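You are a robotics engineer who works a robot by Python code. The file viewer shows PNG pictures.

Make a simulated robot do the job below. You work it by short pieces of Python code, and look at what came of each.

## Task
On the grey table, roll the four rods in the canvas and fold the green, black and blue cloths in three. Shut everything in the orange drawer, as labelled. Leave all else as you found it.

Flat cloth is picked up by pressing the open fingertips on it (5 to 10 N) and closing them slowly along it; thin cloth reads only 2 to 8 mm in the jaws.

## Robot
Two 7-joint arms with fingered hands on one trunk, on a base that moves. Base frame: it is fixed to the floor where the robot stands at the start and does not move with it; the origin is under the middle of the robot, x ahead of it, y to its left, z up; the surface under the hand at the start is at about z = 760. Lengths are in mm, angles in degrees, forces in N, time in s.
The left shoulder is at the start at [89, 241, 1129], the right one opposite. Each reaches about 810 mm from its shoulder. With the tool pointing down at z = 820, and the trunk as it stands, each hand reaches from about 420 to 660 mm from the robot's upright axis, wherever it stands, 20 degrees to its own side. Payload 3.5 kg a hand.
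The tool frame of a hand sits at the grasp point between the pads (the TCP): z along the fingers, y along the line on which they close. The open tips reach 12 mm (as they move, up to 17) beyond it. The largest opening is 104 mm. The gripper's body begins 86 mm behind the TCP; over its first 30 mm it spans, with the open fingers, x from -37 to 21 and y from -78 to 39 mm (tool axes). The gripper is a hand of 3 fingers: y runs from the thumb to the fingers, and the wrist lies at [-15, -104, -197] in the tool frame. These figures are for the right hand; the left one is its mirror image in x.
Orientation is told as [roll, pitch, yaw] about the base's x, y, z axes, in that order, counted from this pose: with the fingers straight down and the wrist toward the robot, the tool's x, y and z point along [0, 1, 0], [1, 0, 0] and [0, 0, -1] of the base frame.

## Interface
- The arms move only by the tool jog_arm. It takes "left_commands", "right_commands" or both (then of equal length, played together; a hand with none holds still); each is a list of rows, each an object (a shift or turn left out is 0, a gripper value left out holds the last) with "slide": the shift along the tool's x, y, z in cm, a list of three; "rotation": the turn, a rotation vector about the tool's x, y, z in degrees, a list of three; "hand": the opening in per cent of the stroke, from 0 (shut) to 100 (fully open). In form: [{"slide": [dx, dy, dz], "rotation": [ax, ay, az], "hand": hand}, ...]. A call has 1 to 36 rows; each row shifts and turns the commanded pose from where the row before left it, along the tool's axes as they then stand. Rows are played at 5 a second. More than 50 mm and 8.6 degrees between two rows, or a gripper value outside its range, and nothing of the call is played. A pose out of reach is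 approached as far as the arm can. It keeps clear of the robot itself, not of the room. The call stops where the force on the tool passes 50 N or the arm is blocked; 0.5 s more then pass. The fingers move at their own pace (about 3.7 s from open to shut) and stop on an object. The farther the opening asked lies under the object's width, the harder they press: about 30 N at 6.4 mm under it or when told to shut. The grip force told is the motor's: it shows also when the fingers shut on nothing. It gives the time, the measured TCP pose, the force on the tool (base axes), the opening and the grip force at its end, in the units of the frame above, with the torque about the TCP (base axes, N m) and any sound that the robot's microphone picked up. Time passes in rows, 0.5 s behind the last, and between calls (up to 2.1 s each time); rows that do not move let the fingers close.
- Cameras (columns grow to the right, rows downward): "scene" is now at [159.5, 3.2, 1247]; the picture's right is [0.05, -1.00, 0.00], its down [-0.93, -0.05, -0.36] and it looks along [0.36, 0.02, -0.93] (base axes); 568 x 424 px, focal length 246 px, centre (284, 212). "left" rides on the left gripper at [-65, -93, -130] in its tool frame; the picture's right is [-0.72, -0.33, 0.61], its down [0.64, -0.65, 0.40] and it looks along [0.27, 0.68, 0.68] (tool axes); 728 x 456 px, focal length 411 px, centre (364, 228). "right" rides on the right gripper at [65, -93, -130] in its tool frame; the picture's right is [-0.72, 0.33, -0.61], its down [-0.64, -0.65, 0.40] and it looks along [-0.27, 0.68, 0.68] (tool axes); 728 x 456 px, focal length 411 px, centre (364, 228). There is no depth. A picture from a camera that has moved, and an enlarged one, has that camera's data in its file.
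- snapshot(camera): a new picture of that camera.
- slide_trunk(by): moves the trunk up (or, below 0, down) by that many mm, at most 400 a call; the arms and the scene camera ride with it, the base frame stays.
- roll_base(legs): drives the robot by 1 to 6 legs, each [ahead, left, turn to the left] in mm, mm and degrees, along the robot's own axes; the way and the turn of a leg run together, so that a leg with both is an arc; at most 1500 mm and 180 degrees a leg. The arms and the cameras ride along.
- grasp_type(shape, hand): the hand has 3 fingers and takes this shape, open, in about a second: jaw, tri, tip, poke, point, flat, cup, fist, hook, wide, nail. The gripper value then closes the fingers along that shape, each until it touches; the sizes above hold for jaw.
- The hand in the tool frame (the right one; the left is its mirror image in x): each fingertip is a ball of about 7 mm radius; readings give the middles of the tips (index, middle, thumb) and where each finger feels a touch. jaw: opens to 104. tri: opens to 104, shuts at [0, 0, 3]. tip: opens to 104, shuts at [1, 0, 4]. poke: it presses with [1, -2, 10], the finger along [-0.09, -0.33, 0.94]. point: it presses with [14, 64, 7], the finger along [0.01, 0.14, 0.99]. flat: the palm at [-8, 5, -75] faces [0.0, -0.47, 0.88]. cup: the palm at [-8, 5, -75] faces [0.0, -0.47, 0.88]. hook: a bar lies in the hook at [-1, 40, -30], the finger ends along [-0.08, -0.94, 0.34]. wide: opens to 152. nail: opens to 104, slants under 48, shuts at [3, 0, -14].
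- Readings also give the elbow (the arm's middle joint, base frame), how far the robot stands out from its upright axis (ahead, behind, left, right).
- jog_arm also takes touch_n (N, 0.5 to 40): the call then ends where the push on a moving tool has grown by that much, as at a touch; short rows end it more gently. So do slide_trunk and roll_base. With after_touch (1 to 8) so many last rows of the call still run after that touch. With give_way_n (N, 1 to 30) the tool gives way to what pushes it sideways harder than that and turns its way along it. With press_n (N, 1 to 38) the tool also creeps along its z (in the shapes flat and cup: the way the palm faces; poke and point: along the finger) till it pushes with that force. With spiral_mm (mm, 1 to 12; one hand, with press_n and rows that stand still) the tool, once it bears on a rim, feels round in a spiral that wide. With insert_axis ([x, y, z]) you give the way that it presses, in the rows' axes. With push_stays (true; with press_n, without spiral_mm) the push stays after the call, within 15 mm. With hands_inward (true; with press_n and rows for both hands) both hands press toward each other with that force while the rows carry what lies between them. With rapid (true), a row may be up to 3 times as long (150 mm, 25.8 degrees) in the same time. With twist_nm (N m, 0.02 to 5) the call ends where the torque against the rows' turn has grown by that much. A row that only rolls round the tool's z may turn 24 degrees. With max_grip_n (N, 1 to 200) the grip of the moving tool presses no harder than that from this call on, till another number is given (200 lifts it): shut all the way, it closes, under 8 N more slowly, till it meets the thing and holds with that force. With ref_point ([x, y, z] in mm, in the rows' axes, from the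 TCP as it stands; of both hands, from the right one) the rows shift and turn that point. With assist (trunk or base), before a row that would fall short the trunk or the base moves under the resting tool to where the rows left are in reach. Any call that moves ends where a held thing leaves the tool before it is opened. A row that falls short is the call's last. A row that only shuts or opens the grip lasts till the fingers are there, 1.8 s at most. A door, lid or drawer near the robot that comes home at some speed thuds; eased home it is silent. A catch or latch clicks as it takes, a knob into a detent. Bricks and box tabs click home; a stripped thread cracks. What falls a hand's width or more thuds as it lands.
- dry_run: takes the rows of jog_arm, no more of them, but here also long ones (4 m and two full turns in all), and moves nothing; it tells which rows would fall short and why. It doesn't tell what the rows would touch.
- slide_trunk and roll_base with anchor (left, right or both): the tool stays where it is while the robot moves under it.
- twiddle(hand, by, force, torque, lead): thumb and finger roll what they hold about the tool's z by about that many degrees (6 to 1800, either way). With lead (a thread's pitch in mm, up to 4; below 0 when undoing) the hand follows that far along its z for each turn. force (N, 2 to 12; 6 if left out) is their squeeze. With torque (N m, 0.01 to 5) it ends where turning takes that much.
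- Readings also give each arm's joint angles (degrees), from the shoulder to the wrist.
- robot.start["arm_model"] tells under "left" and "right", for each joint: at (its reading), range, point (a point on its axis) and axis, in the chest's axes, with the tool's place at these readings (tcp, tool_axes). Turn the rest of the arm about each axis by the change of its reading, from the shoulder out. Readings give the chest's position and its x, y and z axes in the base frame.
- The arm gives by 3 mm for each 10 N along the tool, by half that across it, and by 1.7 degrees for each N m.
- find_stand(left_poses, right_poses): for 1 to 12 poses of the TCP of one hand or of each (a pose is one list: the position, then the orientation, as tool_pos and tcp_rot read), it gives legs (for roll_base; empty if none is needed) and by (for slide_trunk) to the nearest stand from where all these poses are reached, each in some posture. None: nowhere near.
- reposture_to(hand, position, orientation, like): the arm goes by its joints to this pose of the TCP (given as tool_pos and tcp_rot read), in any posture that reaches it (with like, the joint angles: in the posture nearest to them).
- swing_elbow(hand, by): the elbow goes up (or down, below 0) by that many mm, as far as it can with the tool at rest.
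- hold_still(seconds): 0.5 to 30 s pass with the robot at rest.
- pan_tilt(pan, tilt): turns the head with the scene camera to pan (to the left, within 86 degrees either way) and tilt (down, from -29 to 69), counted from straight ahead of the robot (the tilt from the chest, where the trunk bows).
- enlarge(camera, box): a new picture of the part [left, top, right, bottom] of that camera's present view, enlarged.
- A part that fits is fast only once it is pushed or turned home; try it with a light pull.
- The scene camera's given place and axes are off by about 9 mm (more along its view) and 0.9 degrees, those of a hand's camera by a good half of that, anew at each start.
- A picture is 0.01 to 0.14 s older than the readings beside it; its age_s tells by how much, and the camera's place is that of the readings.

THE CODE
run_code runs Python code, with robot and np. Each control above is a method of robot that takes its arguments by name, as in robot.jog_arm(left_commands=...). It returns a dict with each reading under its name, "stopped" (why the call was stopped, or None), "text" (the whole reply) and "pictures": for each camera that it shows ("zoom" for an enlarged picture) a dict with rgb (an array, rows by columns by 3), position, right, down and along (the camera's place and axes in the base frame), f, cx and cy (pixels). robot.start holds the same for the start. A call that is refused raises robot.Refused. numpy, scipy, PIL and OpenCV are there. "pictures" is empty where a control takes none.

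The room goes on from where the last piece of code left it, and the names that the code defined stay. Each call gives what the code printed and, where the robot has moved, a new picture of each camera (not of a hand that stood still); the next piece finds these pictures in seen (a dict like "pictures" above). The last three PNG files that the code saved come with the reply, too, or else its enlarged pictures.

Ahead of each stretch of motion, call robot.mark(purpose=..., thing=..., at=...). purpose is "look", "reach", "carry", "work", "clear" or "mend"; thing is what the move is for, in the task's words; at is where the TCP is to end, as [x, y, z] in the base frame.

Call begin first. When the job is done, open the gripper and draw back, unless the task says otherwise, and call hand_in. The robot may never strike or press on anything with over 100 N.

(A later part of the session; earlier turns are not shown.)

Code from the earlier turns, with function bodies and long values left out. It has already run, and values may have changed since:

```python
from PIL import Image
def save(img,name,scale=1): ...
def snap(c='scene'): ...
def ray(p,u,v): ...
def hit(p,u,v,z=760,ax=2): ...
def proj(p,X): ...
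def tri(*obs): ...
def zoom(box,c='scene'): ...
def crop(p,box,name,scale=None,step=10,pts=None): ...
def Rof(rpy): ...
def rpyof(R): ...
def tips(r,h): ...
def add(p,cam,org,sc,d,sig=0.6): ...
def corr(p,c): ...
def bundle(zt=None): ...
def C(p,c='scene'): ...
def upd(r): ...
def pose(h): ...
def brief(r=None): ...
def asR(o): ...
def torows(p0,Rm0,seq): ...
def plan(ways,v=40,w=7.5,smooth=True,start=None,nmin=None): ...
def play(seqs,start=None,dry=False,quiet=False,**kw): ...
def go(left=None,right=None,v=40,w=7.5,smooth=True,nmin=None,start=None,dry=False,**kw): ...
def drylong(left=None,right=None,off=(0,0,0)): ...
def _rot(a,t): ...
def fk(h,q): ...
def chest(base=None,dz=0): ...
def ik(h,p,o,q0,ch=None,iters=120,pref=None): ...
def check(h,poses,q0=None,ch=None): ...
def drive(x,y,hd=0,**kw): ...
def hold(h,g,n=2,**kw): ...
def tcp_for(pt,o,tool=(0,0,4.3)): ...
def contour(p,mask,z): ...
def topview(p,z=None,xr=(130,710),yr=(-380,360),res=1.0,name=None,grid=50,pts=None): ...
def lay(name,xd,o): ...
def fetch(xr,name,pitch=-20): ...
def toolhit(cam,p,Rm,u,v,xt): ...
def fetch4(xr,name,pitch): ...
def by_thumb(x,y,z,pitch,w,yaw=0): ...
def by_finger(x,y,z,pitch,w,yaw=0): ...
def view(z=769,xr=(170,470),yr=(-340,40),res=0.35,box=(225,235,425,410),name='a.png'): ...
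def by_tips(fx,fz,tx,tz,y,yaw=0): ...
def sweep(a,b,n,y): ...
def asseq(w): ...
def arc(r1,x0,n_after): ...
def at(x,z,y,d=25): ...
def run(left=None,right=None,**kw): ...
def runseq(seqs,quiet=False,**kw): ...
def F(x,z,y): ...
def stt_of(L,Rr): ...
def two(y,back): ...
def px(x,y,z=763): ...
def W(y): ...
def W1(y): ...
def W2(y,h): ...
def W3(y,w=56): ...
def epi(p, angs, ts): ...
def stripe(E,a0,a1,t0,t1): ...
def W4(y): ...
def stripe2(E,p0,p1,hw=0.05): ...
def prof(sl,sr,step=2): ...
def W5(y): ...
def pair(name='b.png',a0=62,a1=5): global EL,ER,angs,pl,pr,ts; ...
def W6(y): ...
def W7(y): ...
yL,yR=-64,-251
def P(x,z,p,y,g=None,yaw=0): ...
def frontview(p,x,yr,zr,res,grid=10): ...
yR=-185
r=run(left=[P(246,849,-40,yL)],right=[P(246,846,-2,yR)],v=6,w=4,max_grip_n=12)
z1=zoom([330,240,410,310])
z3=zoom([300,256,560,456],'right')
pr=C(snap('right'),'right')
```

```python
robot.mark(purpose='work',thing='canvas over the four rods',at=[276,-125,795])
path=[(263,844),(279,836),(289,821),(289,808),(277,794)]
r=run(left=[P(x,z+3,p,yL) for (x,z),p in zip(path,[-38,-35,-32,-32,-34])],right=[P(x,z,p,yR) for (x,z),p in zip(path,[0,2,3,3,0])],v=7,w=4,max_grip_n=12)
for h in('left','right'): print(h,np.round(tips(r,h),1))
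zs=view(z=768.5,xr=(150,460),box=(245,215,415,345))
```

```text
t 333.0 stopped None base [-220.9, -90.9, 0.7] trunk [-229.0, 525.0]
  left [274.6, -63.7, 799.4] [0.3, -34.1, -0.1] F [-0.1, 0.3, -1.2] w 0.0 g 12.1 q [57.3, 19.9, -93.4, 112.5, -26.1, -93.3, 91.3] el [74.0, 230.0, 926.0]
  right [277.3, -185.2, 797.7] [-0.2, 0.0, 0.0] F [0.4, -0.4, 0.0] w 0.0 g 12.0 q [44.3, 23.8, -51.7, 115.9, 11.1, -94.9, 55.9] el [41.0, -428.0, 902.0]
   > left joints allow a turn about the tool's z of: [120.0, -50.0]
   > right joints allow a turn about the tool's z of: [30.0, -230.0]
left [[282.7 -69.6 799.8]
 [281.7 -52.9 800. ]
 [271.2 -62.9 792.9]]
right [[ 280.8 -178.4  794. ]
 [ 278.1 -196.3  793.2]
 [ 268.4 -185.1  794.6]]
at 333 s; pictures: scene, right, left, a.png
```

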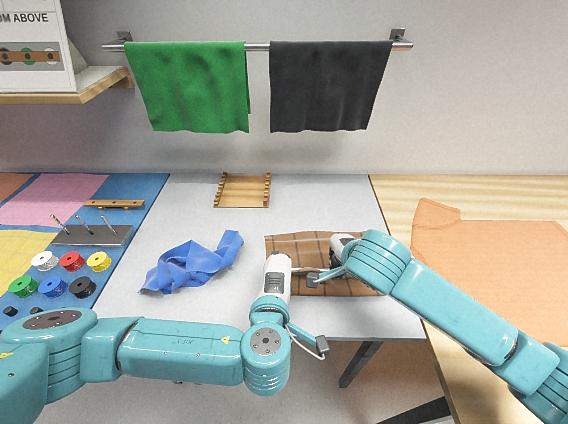

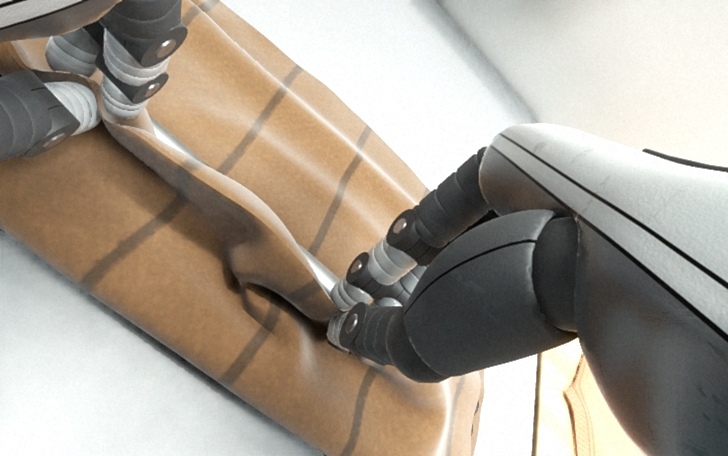

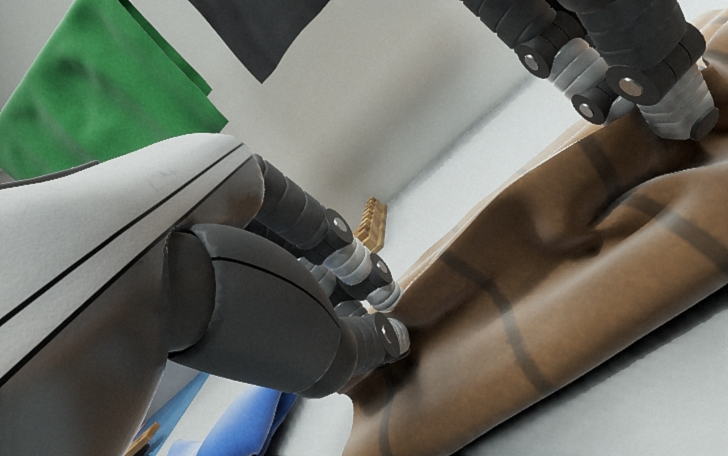

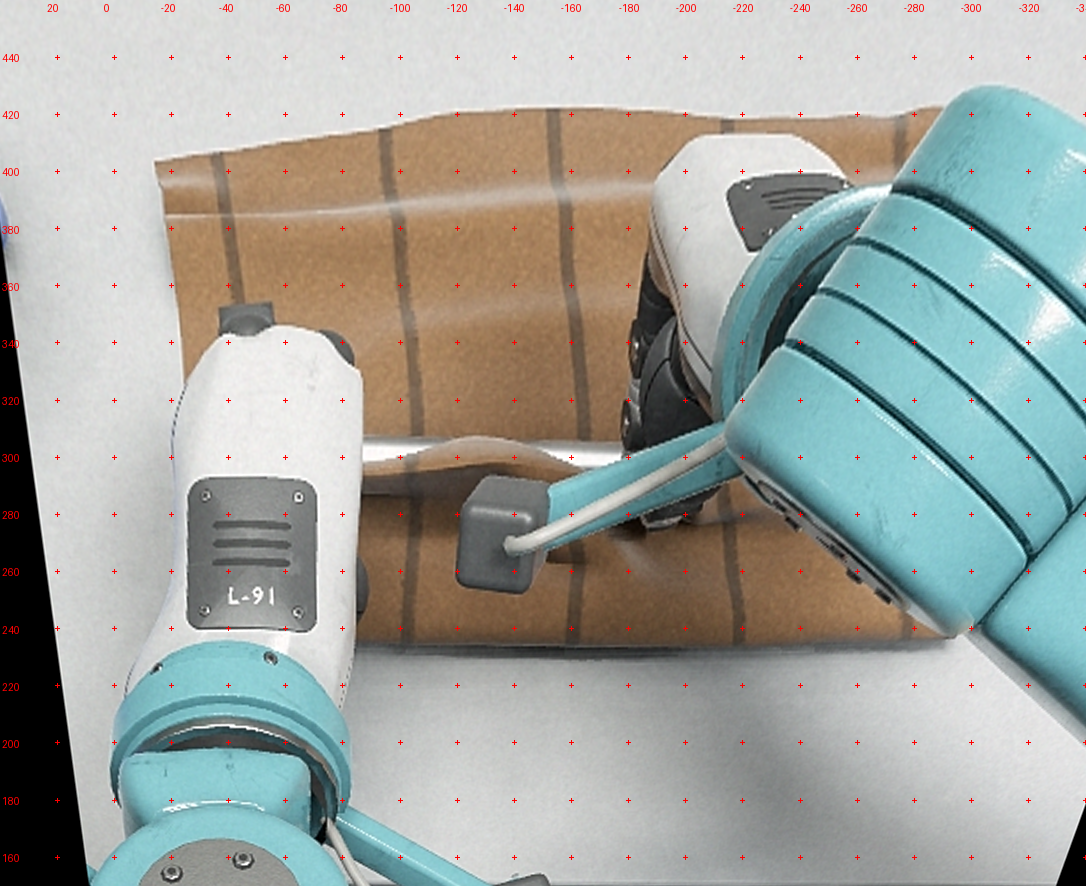

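```python
z3=zoom([90,90,400,330],'right');Image.fromarray(z3['rgb']).resize((1092,684),Image.BICUBIC).save('c.png')
pr=C(snap('right'),'right');topview(pr,z=776,xr=(220,340),yr=(-320,0),res=0.3,grid=10,name='b.png');print(pr['position'])
z1=zoom([285,250,345,300]);Image.fromarray(z1['rgb']).resize((1136,848),Image.BICUBIC).save('a.png')
```

```text
[ 185.6 -119.4  926.3]
at 333 s; pictures: c.png, b.png, a.png
```

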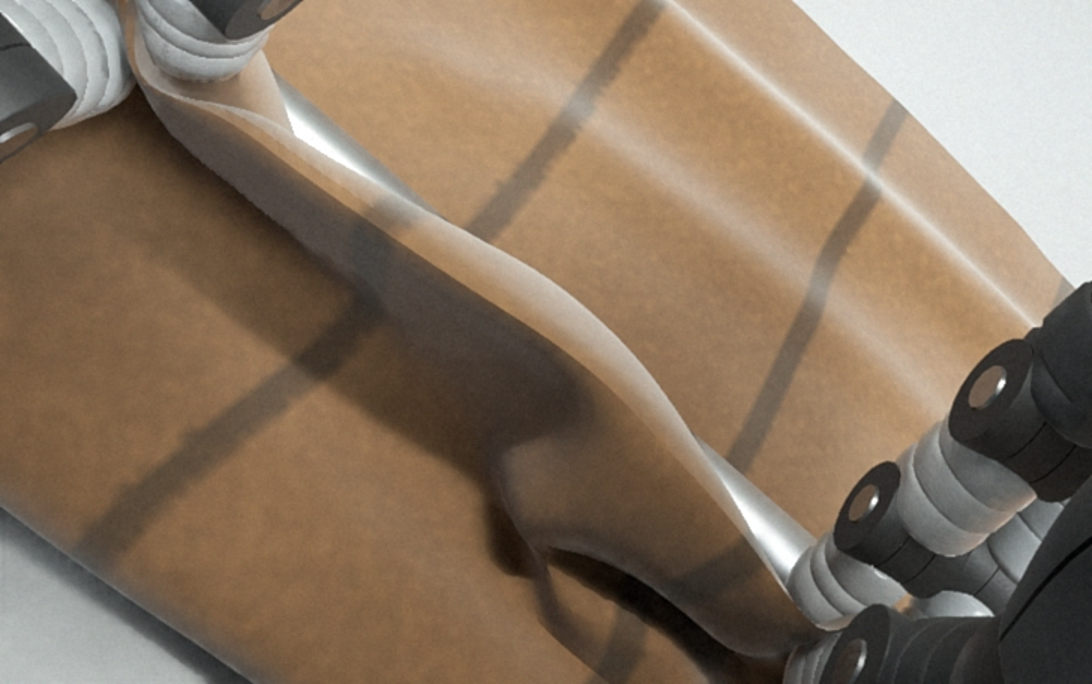

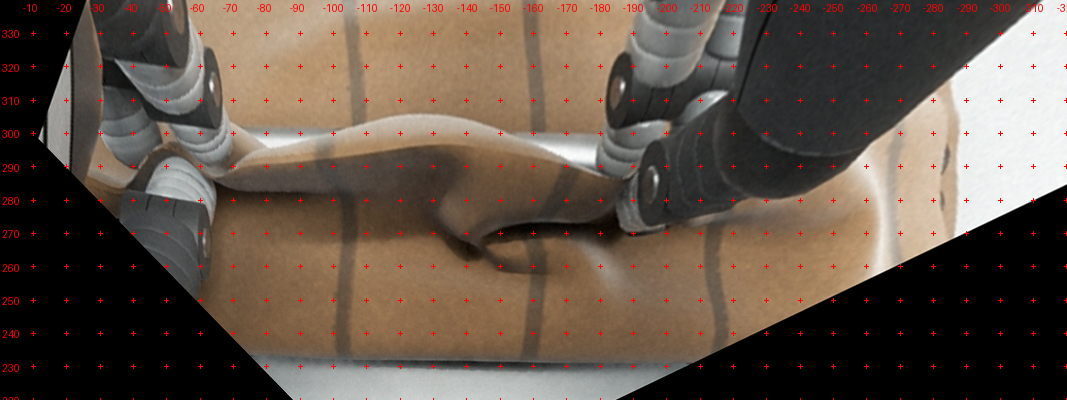

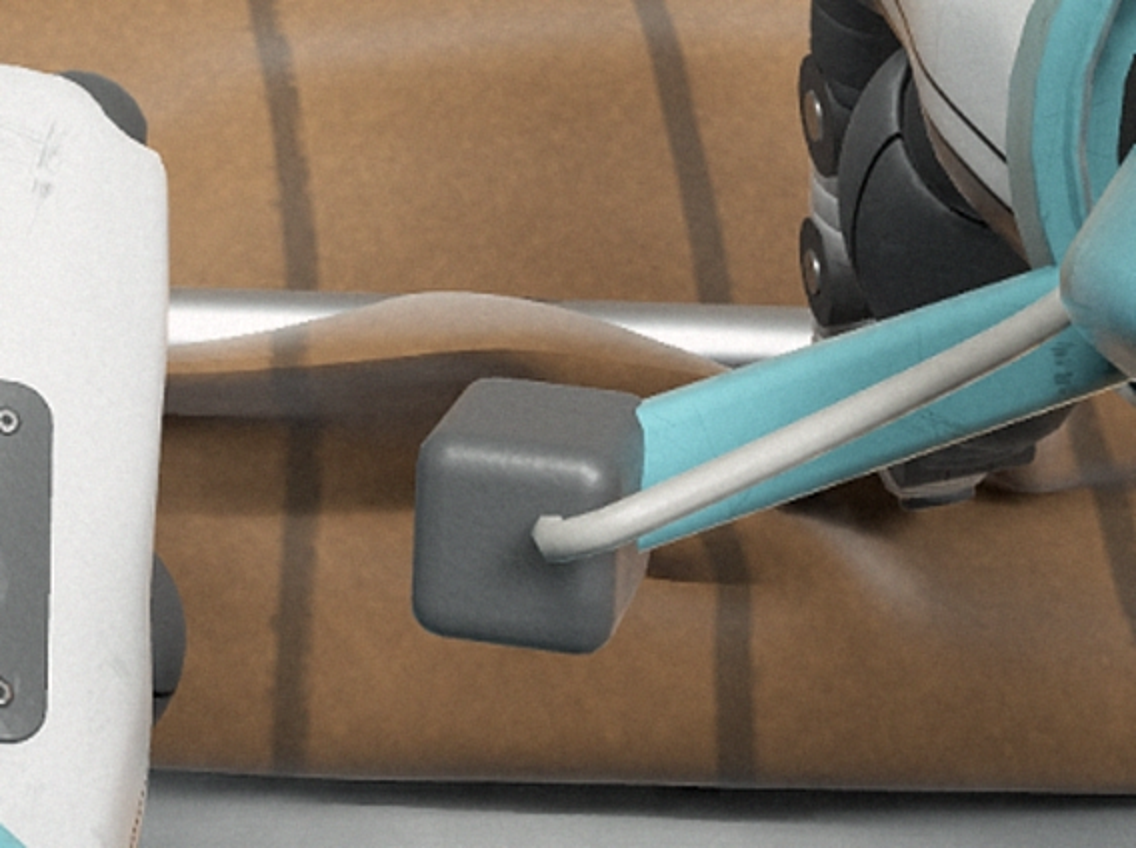

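```python
robot.mark(purpose='work',thing='canvas over the four rods',at=[330,-125,810])
path=[(279,815),(288,829),(308,830),(330,822),(333,807)]
r=run(left=[P(x,z+3,p,yL) for (x,z),p in zip(path,[-34,-34,-32,-30,-28])],right=[P(x,z,p,yR) for (x,z),p in zip(path,[0,0,5,15,28])],v=[8,8,6,5,6],w=5,max_grip_n=12)
for h in('left','right'): print(h,np.round(tips(r,h),1))
pr=C(snap('right'),'right');topview(pr,z=768.5,xr=(240,400),yr=(-320,0),res=0.3,grid=10,name='b.png');print(pr['position'])
```

```text
t 336.5 stopped None base [-220.9, -90.9, 0.7] trunk [-229.0, 525.0]
  left [331.7, -64.3, 812.9] [0.0, -27.8, 0.1] F [0.0, 0.6, -0.5] w 0.0 g 11.6 q [62.1, 18.9, -84.9, 105.6, -12.1, -85.3, 85.8] el [94.0, 225.0, 948.0]
  right [334.6, -185.1, 809.2] [-0.2, 28.1, 0.0] F [0.0, -0.5, 0.4] w 0.0 g 11.8 q [64.8, 12.2, -47.4, 75.6, 38.9, -100.7, 41.3] el [122.0, -370.0, 970.0]
   > left joints allow a turn about the tool's z of: [100.0, -80.0]
   > right joints allow a turn about the tool's z of: [70.0, -80.0]
left [[339.8 -70.2 812.4]
 [338.8 -53.5 812.7]
 [327.6 -63.5 806.8]]
right [[ 335.9 -178.3  804.3]
 [ 334.2 -195.4  804.9]
 [ 325.3 -185.   810.7]]
[ 314.2 -119.1  965.8]
at 336 s; pictures: scene, right, left, b.png
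```

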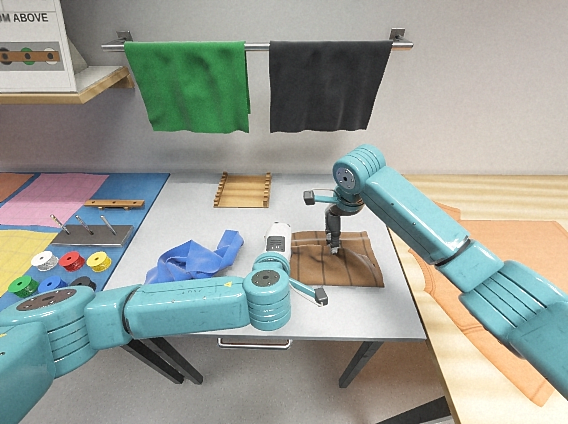

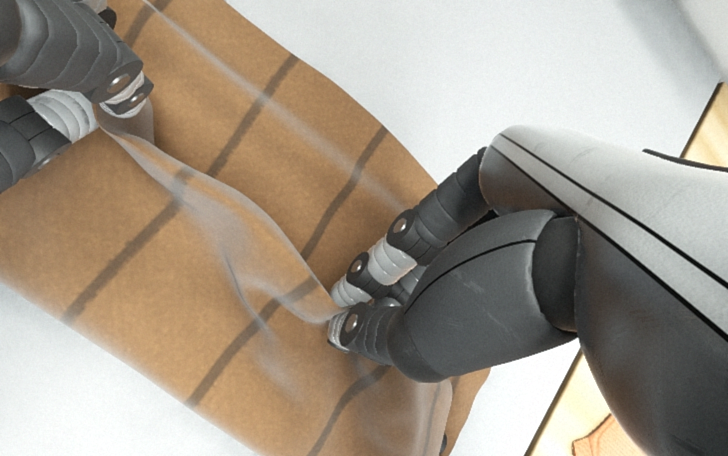

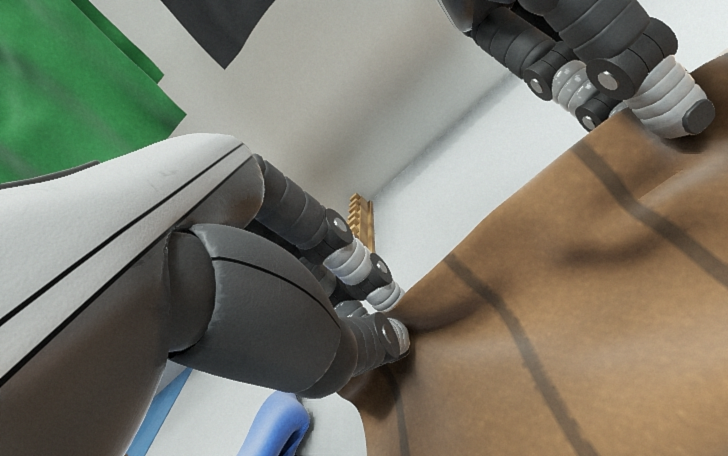

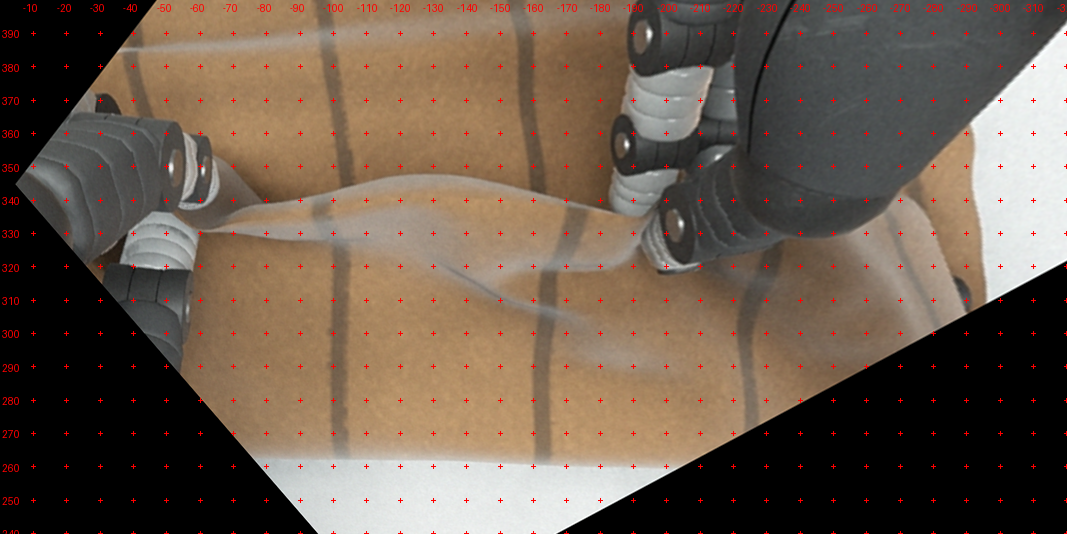

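```python
robot.mark(purpose='work',thing='canvas over the four rods',at=[296,-125,795])
path=[(336,808),(333,800),(314,799),(296,793)]
r=run(left=[P(x,z+3,p,yL) for (x,z),p in zip(path,[-34,-38,-38,-38])],right=[P(x,z,p,yR) for (x,z),p in zip(path,[2,-2,-2,-2])],v=6,w=6.5,max_grip_n=12)
robot.mark(purpose='clear',thing='canvas',at=[300,-157,830])
pL,pR=pose('left')[0],pose('right')[0]
r=run(left=[(pL+[0,0,2],[0,-38,0],24),(pL+[-3,0,30],[0,-30,0],24),([315,-60,832],[0,-15,0],24)],right=[(pR+[0,0,1],[0,-2,0],24),(pR+[0,-10,30],[0,5,0],24),([315,-252,832],[0,15,0],24)],v=[3,12,22],nmin=[4,2,3])
zs=view(z=772,xr=(190,460),box=(245,215,415,345));pair(a0=75,a1=5)
```

```text
t 339.4 stopped None base [-221.0, -90.9, 0.7] trunk [-229.0, 525.0]
  left [294.1, -63.4, 797.8] [-0.5, -38.0, 0.4] F [0.3, 1.1, -1.1] w 0.0 g 11.5 q [56.9, 19.8, -93.3, 108.3, -30.3, -89.8, 93.7] el [73.0, 229.0, 925.0]
  right [295.9, -185.5, 796.1] [0.2, -1.9, -0.3] F [0.3, -0.1, 0.3] w 0.0 g 11.5 q [47.9, 25.5, -55.1, 112.9, 12.3, -90.8, 59.0] el [53.0, -436.0, 914.0]
   > left joints allow a turn about the tool's z of: [120.0, -50.0]
   > right joints allow a turn about the tool's z of: [40.0, -220.0]
t 341.9 stopped None base [-221.0, -90.9, 0.7] trunk [-229.0, 525.0]
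  left [314.4, -61.1, 833.4] [0.2, -15.2, -0.4] F [-0.4, 1.1, -0.7] w 23.8 g 0.0 q [64.9, 19.0, -77.3, 109.6, 5.8, -90.8, 77.4] el [105.0, 226.0, 962.0]
  right [315.4, -251.6, 832.2] [0.0, 14.8, 0.2] F [-0.3, 0.1, -0.2] w 23.8 g 0.0 q [56.3, 28.4, -43.8, 102.4, 36.3, -98.9, 45.1] el [80.0, -453.0, 952.0]
   > left joints allow a turn about the tool's z of: [240.0, -40.0]
   > right joints allow a turn about the tool's z of: [120.0, -120.0]
[ 197.4 -123.8  937. ] [ 259.2 -186.4  980.2]
at 342 s; pictures: scene, right, left, a.png, b.png
```

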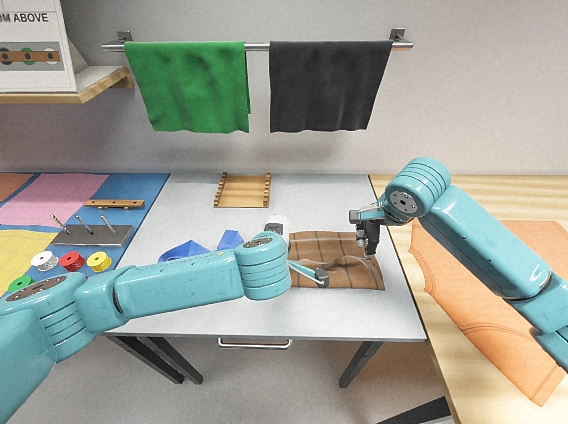

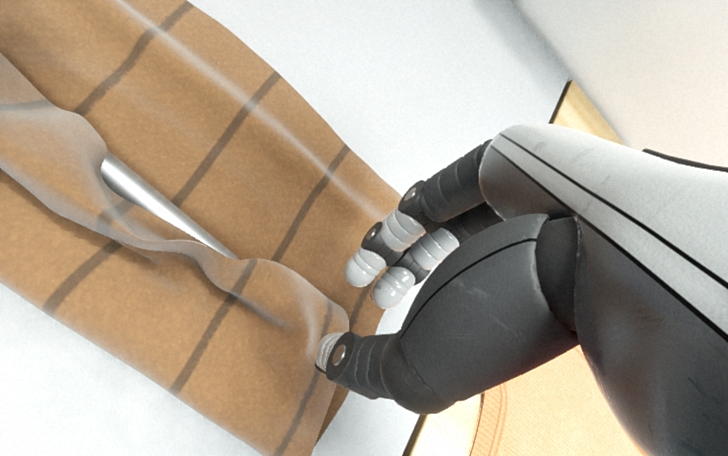

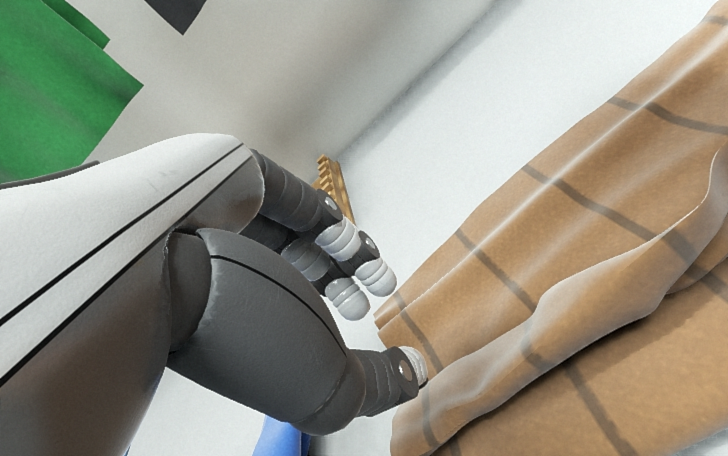

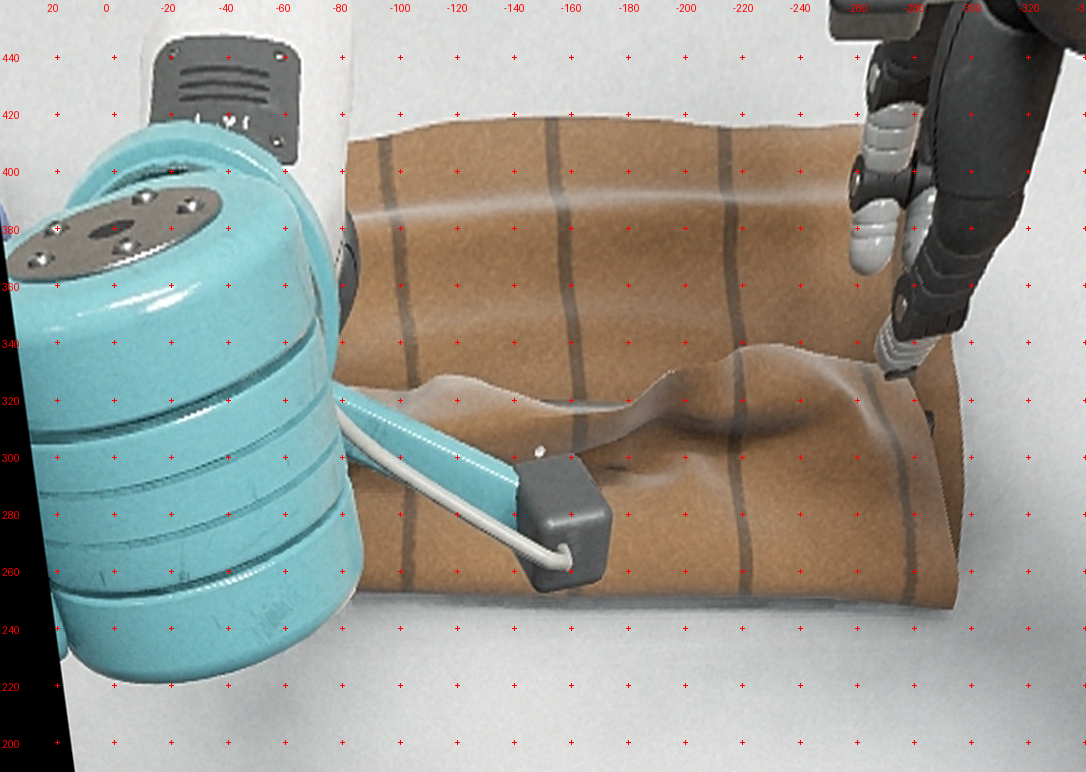

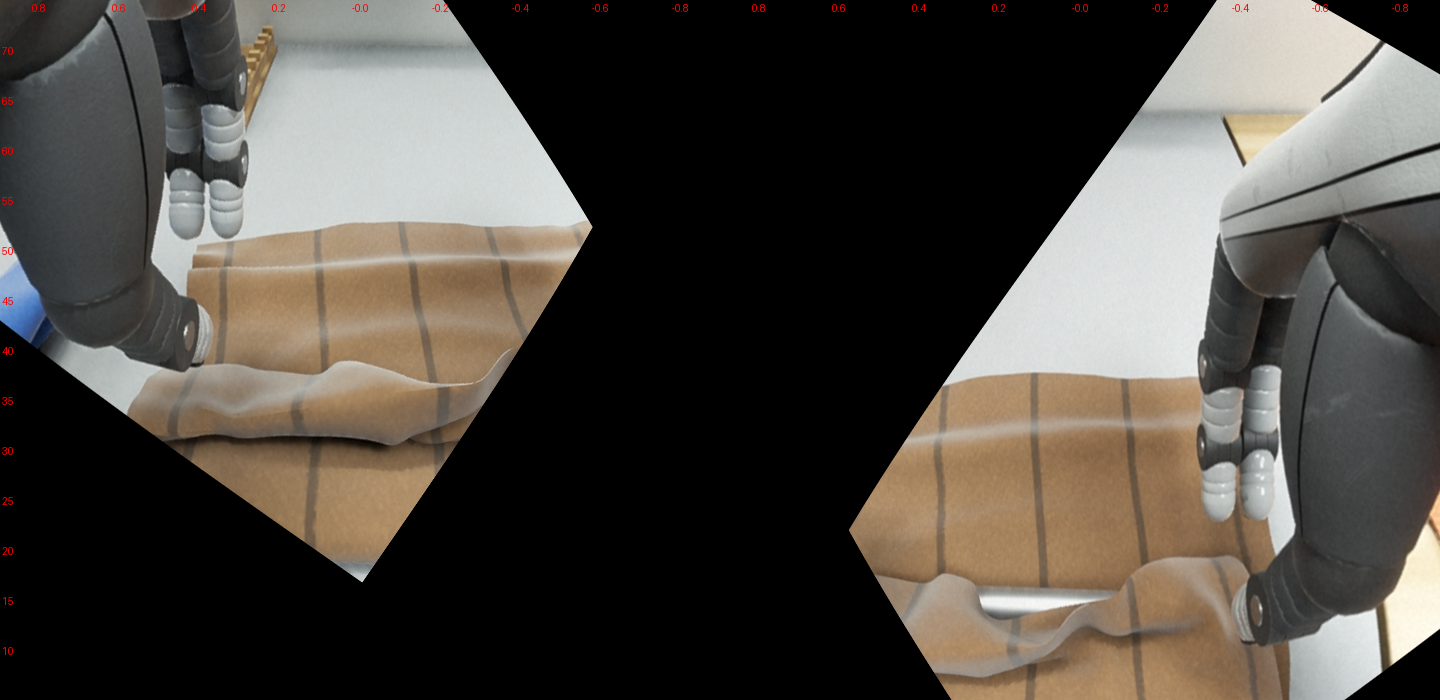

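```python
robot.mark(purpose='work',thing='canvas with the four rods',at=[320,-157,773])
yL,yR=-62,-250
def W8(y): return [by_tips(372,812,345,816,y),by_tips(371,780,344,784,y),by_tips(370,767.2,343,771.5,y)]+sweep((370,767.2,343,771.5),(370,767.2,272,772),15,y)
r=run(left=W8(yL),right=W8(yR),v=[20,14,5]+[5]*15,nmin=[3,2,3]+[1]*15,smooth=False,max_grip_n=12)
for h in('left','right'): print(h,np.round(tips(r,h),1))
zs=view(z=772,xr=(160,460),box=(245,215,415,345));pair(a0=62,a1=-5)
```

```text
t 347.1 stopped None base [-220.9, -90.9, 0.7] trunk [-229.0, 525.0]
  left [322.2, -61.7, 774.3] [-0.2, 2.4, 0.2] F [0.7, -0.3, 2.0] w 78.1 g 0.0 q [64.0, 15.1, -72.4, 93.1, 22.2, -84.6, 69.4] el [107.0, 206.0, 958.0]
  right [321.2, -249.6, 774.0] [-0.1, 2.4, -0.2] F [0.7, -0.2, 2.8] w 85.3 g 0.1 q [46.2, 31.7, -48.3, 106.4, 20.8, -82.9, 50.4] el [40.0, -467.0, 923.0]
   > left joints allow a turn about the tool's z of: [120.0, -90.0]
   > right joints allow a turn about the tool's z of: [70.0, -150.0]
left [[362.8 -67.7 767.2]
 [370.  -50.8 768.7]
 [284.  -61.9 772.2]]
right [[ 370.7 -243.8  768.6]
 [ 373.5 -261.   767.8]
 [ 272.1 -249.7  772.8]]
[ 242.3 -124.7  908.6] [ 235.  -183.7  906.3]
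at 348 s; pictures: scene, right, left, a.png, b.png
```

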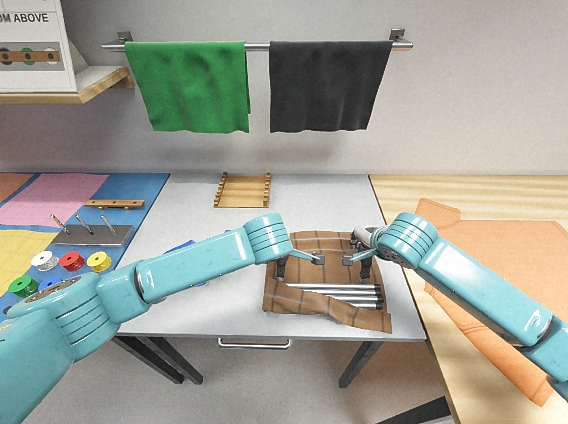

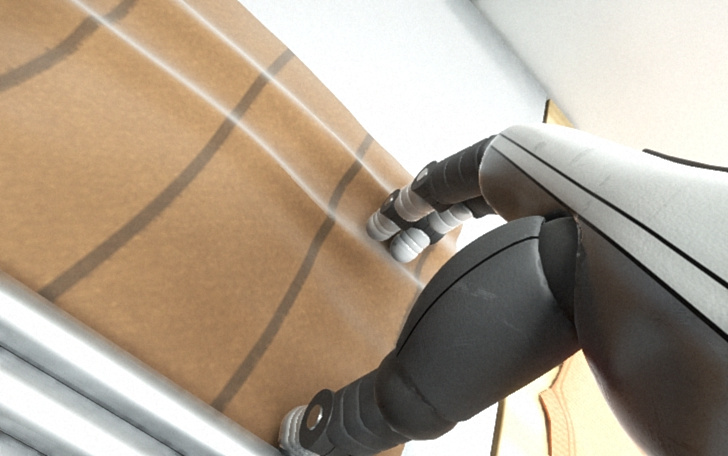

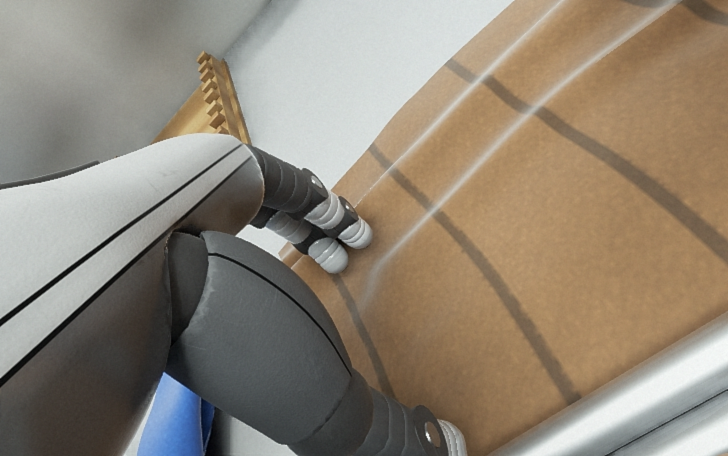

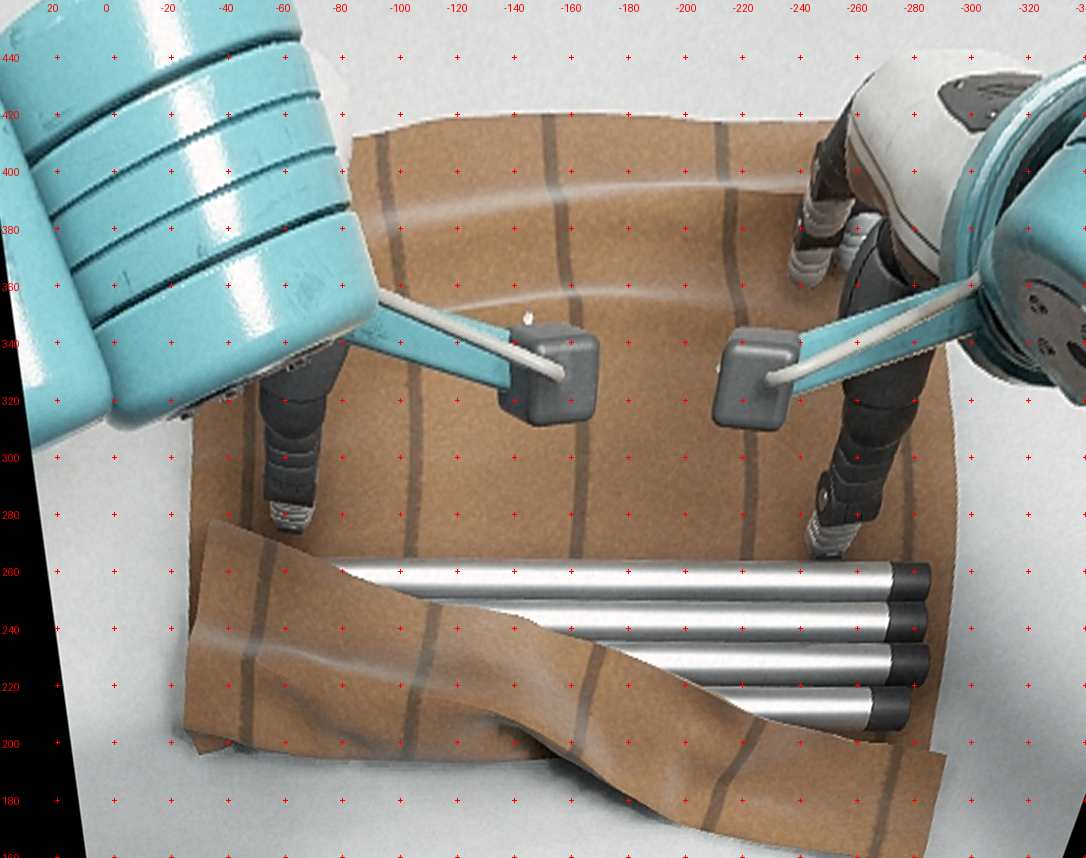

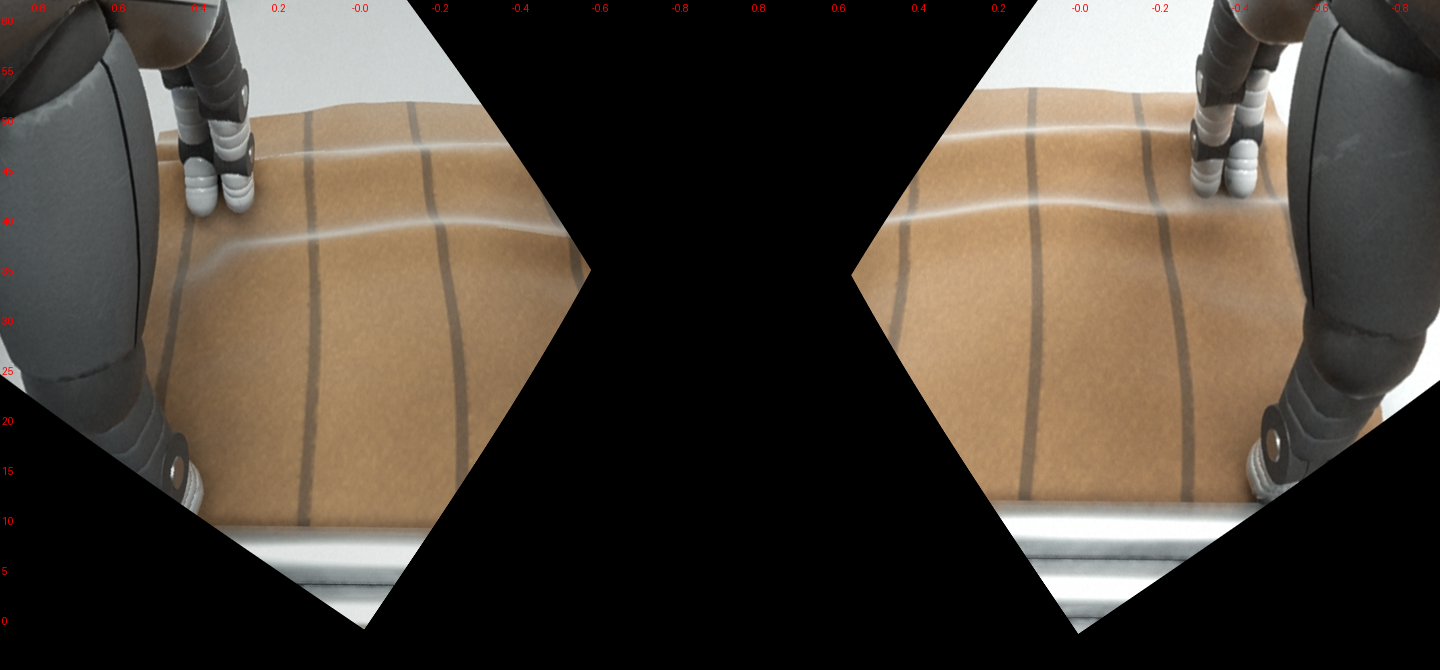

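```python
brief()
z1=zoom([255,265,400,345]);Image.fromarray(z1['rgb']).resize((1136,848),Image.BICUBIC).save('a.png')
z2=zoom([325,280,400,340]);Image.fromarray(z2['rgb']).resize((1136,848),Image.BICUBIC).save('b.png')
topview(C(z1),z=777,xr=(130,300),yr=(-320,0),res=0.3,grid=10,name='c.png')
```

```text
t 347.1 stopped None base [-220.9, -90.9, 0.7] trunk [-229.0, 525.0]
  left [322.2, -61.7, 774.3] [-0.2, 2.4, 0.2] F [0.7, -0.3, 2.0] w 78.1 g 0.0 q [64.0, 15.1, -72.4, 93.1, 22.2, -84.6, 69.4] el [107.0, 206.0, 958.0]
  right [321.2, -249.6, 774.0] [-0.1, 2.4, -0.2] F [0.7, -0.2, 2.8] w 85.3 g 0.1 q [46.2, 31.7, -48.3, 106.4, 20.8, -82.9, 50.4] el [40.0, -467.0, 923.0]
   > left joints allow a turn about the tool's z of: [120.0, -90.0]
   > right joints allow a turn about the tool's z of: [70.0, -150.0]
at 348 s; pictures: a.png, b.png, c.png
```

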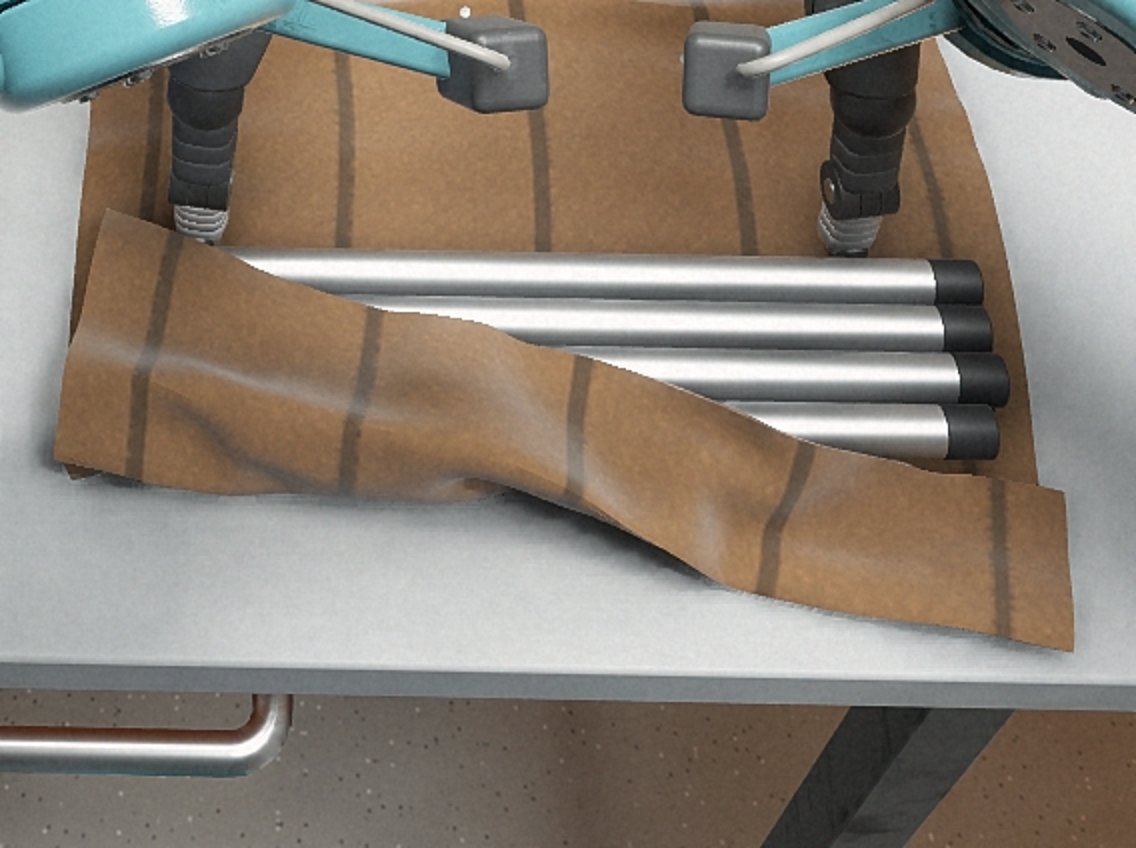

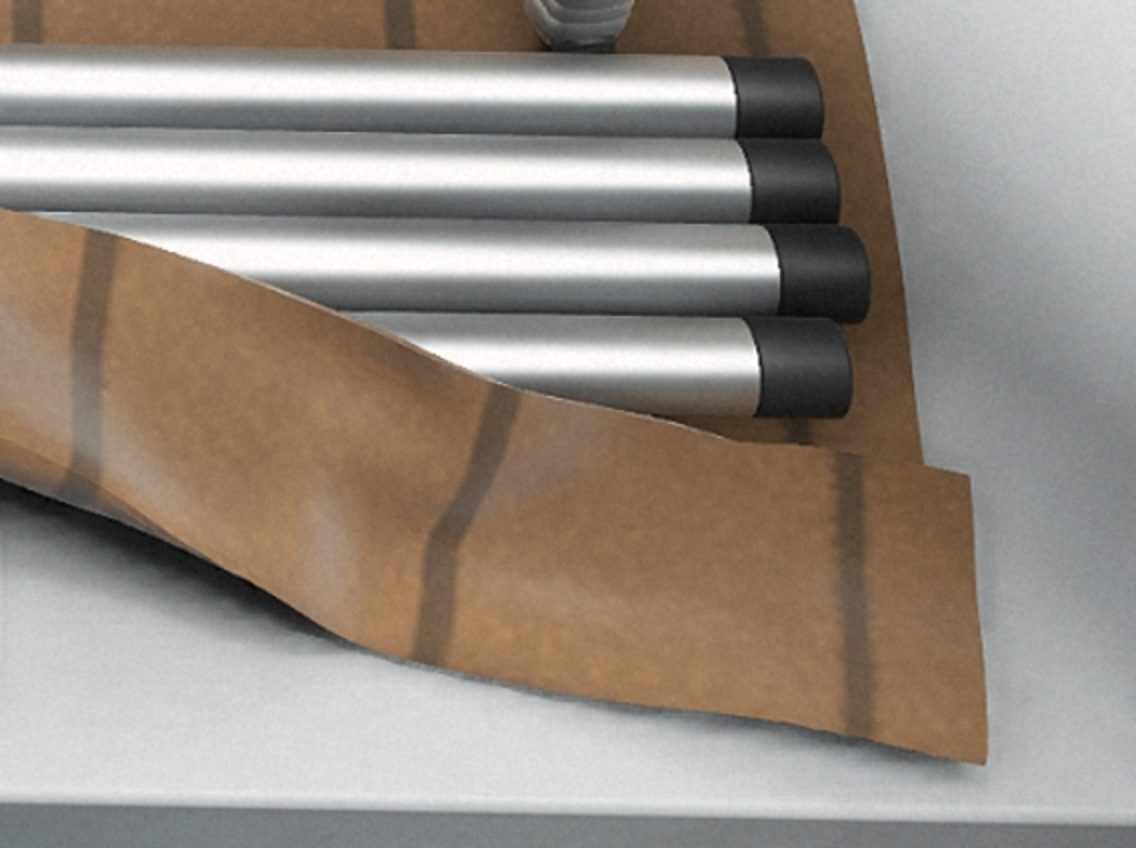

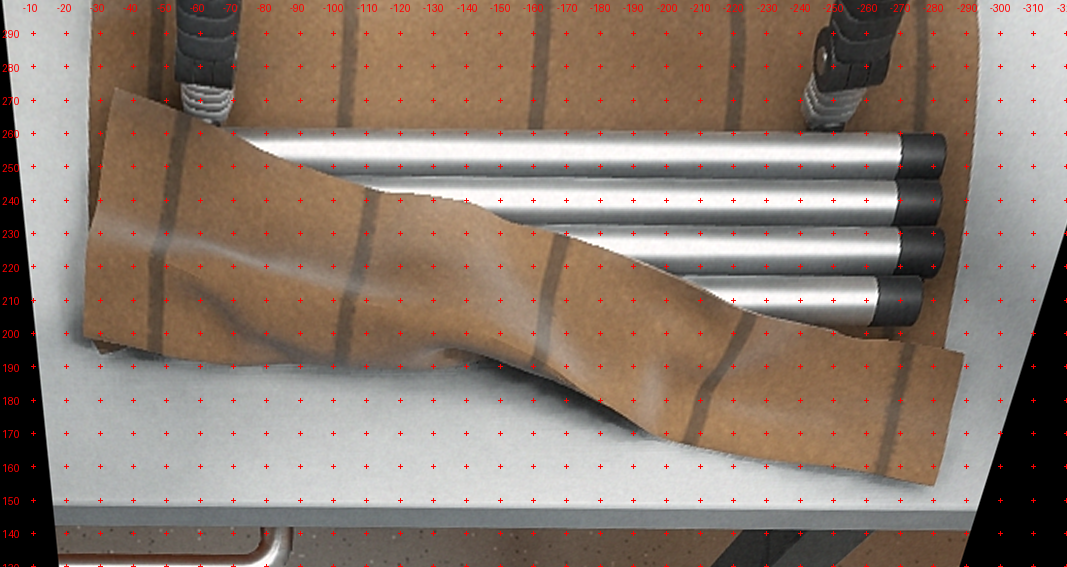

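```python
robot.mark(purpose='work',thing='canvas with the four rods',at=[319,-157,773])
def W9(y): return [by_tips(370,772,274,774,y)]+sweep((370,772,274,774),(322,771.5,274,774,),10,y)+[by_tips(322,767.0,273,772,y)]+sweep((322,767.0,273,772),(364,767.0,273,772),12,y)
st=stt_of(by_tips(370,767.2,272,772,yL),by_tips(370,767.2,272,772,yR))
r=go(left=W9(yL),right=W9(yR),v=6,nmin=[1]*11+[2]+[1]*12,smooth=False,max_grip_n=25,start=st)
for h in('left','right'): print(h,np.round(tips(r,h),1))
z1=zoom([255,255,400,345]);Image.fromarray(z1['rgb']).resize((1136,848),Image.BICUBIC).save('a.png')
topview(C(z1),z=777,xr=(130,300),yr=(-320,0),res=0.3,grid=10,name='c.png')
```

```text
t 353.2 stopped None base [-221.0, -90.9, 0.7] trunk [-229.0, 525.0]
  left [318.5, -62.1, 774.5] [0.1, 2.8, 0.0] F [-1.3, -0.7, 3.6] w 78.5 g 0.0 q [64.1, 15.1, -72.7, 93.6, 22.6, -85.0, 69.5] el [107.0, 206.0, 958.0]
  right [318.0, -250.4, 774.3] [-0.2, 2.9, -0.2] F [-0.9, 0.0, 3.1] w 76.0 g 0.2 q [45.8, 31.6, -47.7, 106.8, 21.0, -83.6, 50.0] el [39.0, -467.0, 921.0]
   > left joints allow a turn about the tool's z of: [120.0, -90.0]
   > right joints allow a turn about the tool's z of: [70.0, -150.0]
left [[363.4 -68.4 768.6]
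 [367.7 -50.6 768.3]
 [272.5 -62.2 774.6]]
right [[ 362.4 -244.6  767. ]
 [ 365.8 -261.1  767.6]
 [ 272.6 -249.9  773.1]]
at 353 s; pictures: scene, right, left, a.png, c.png
```

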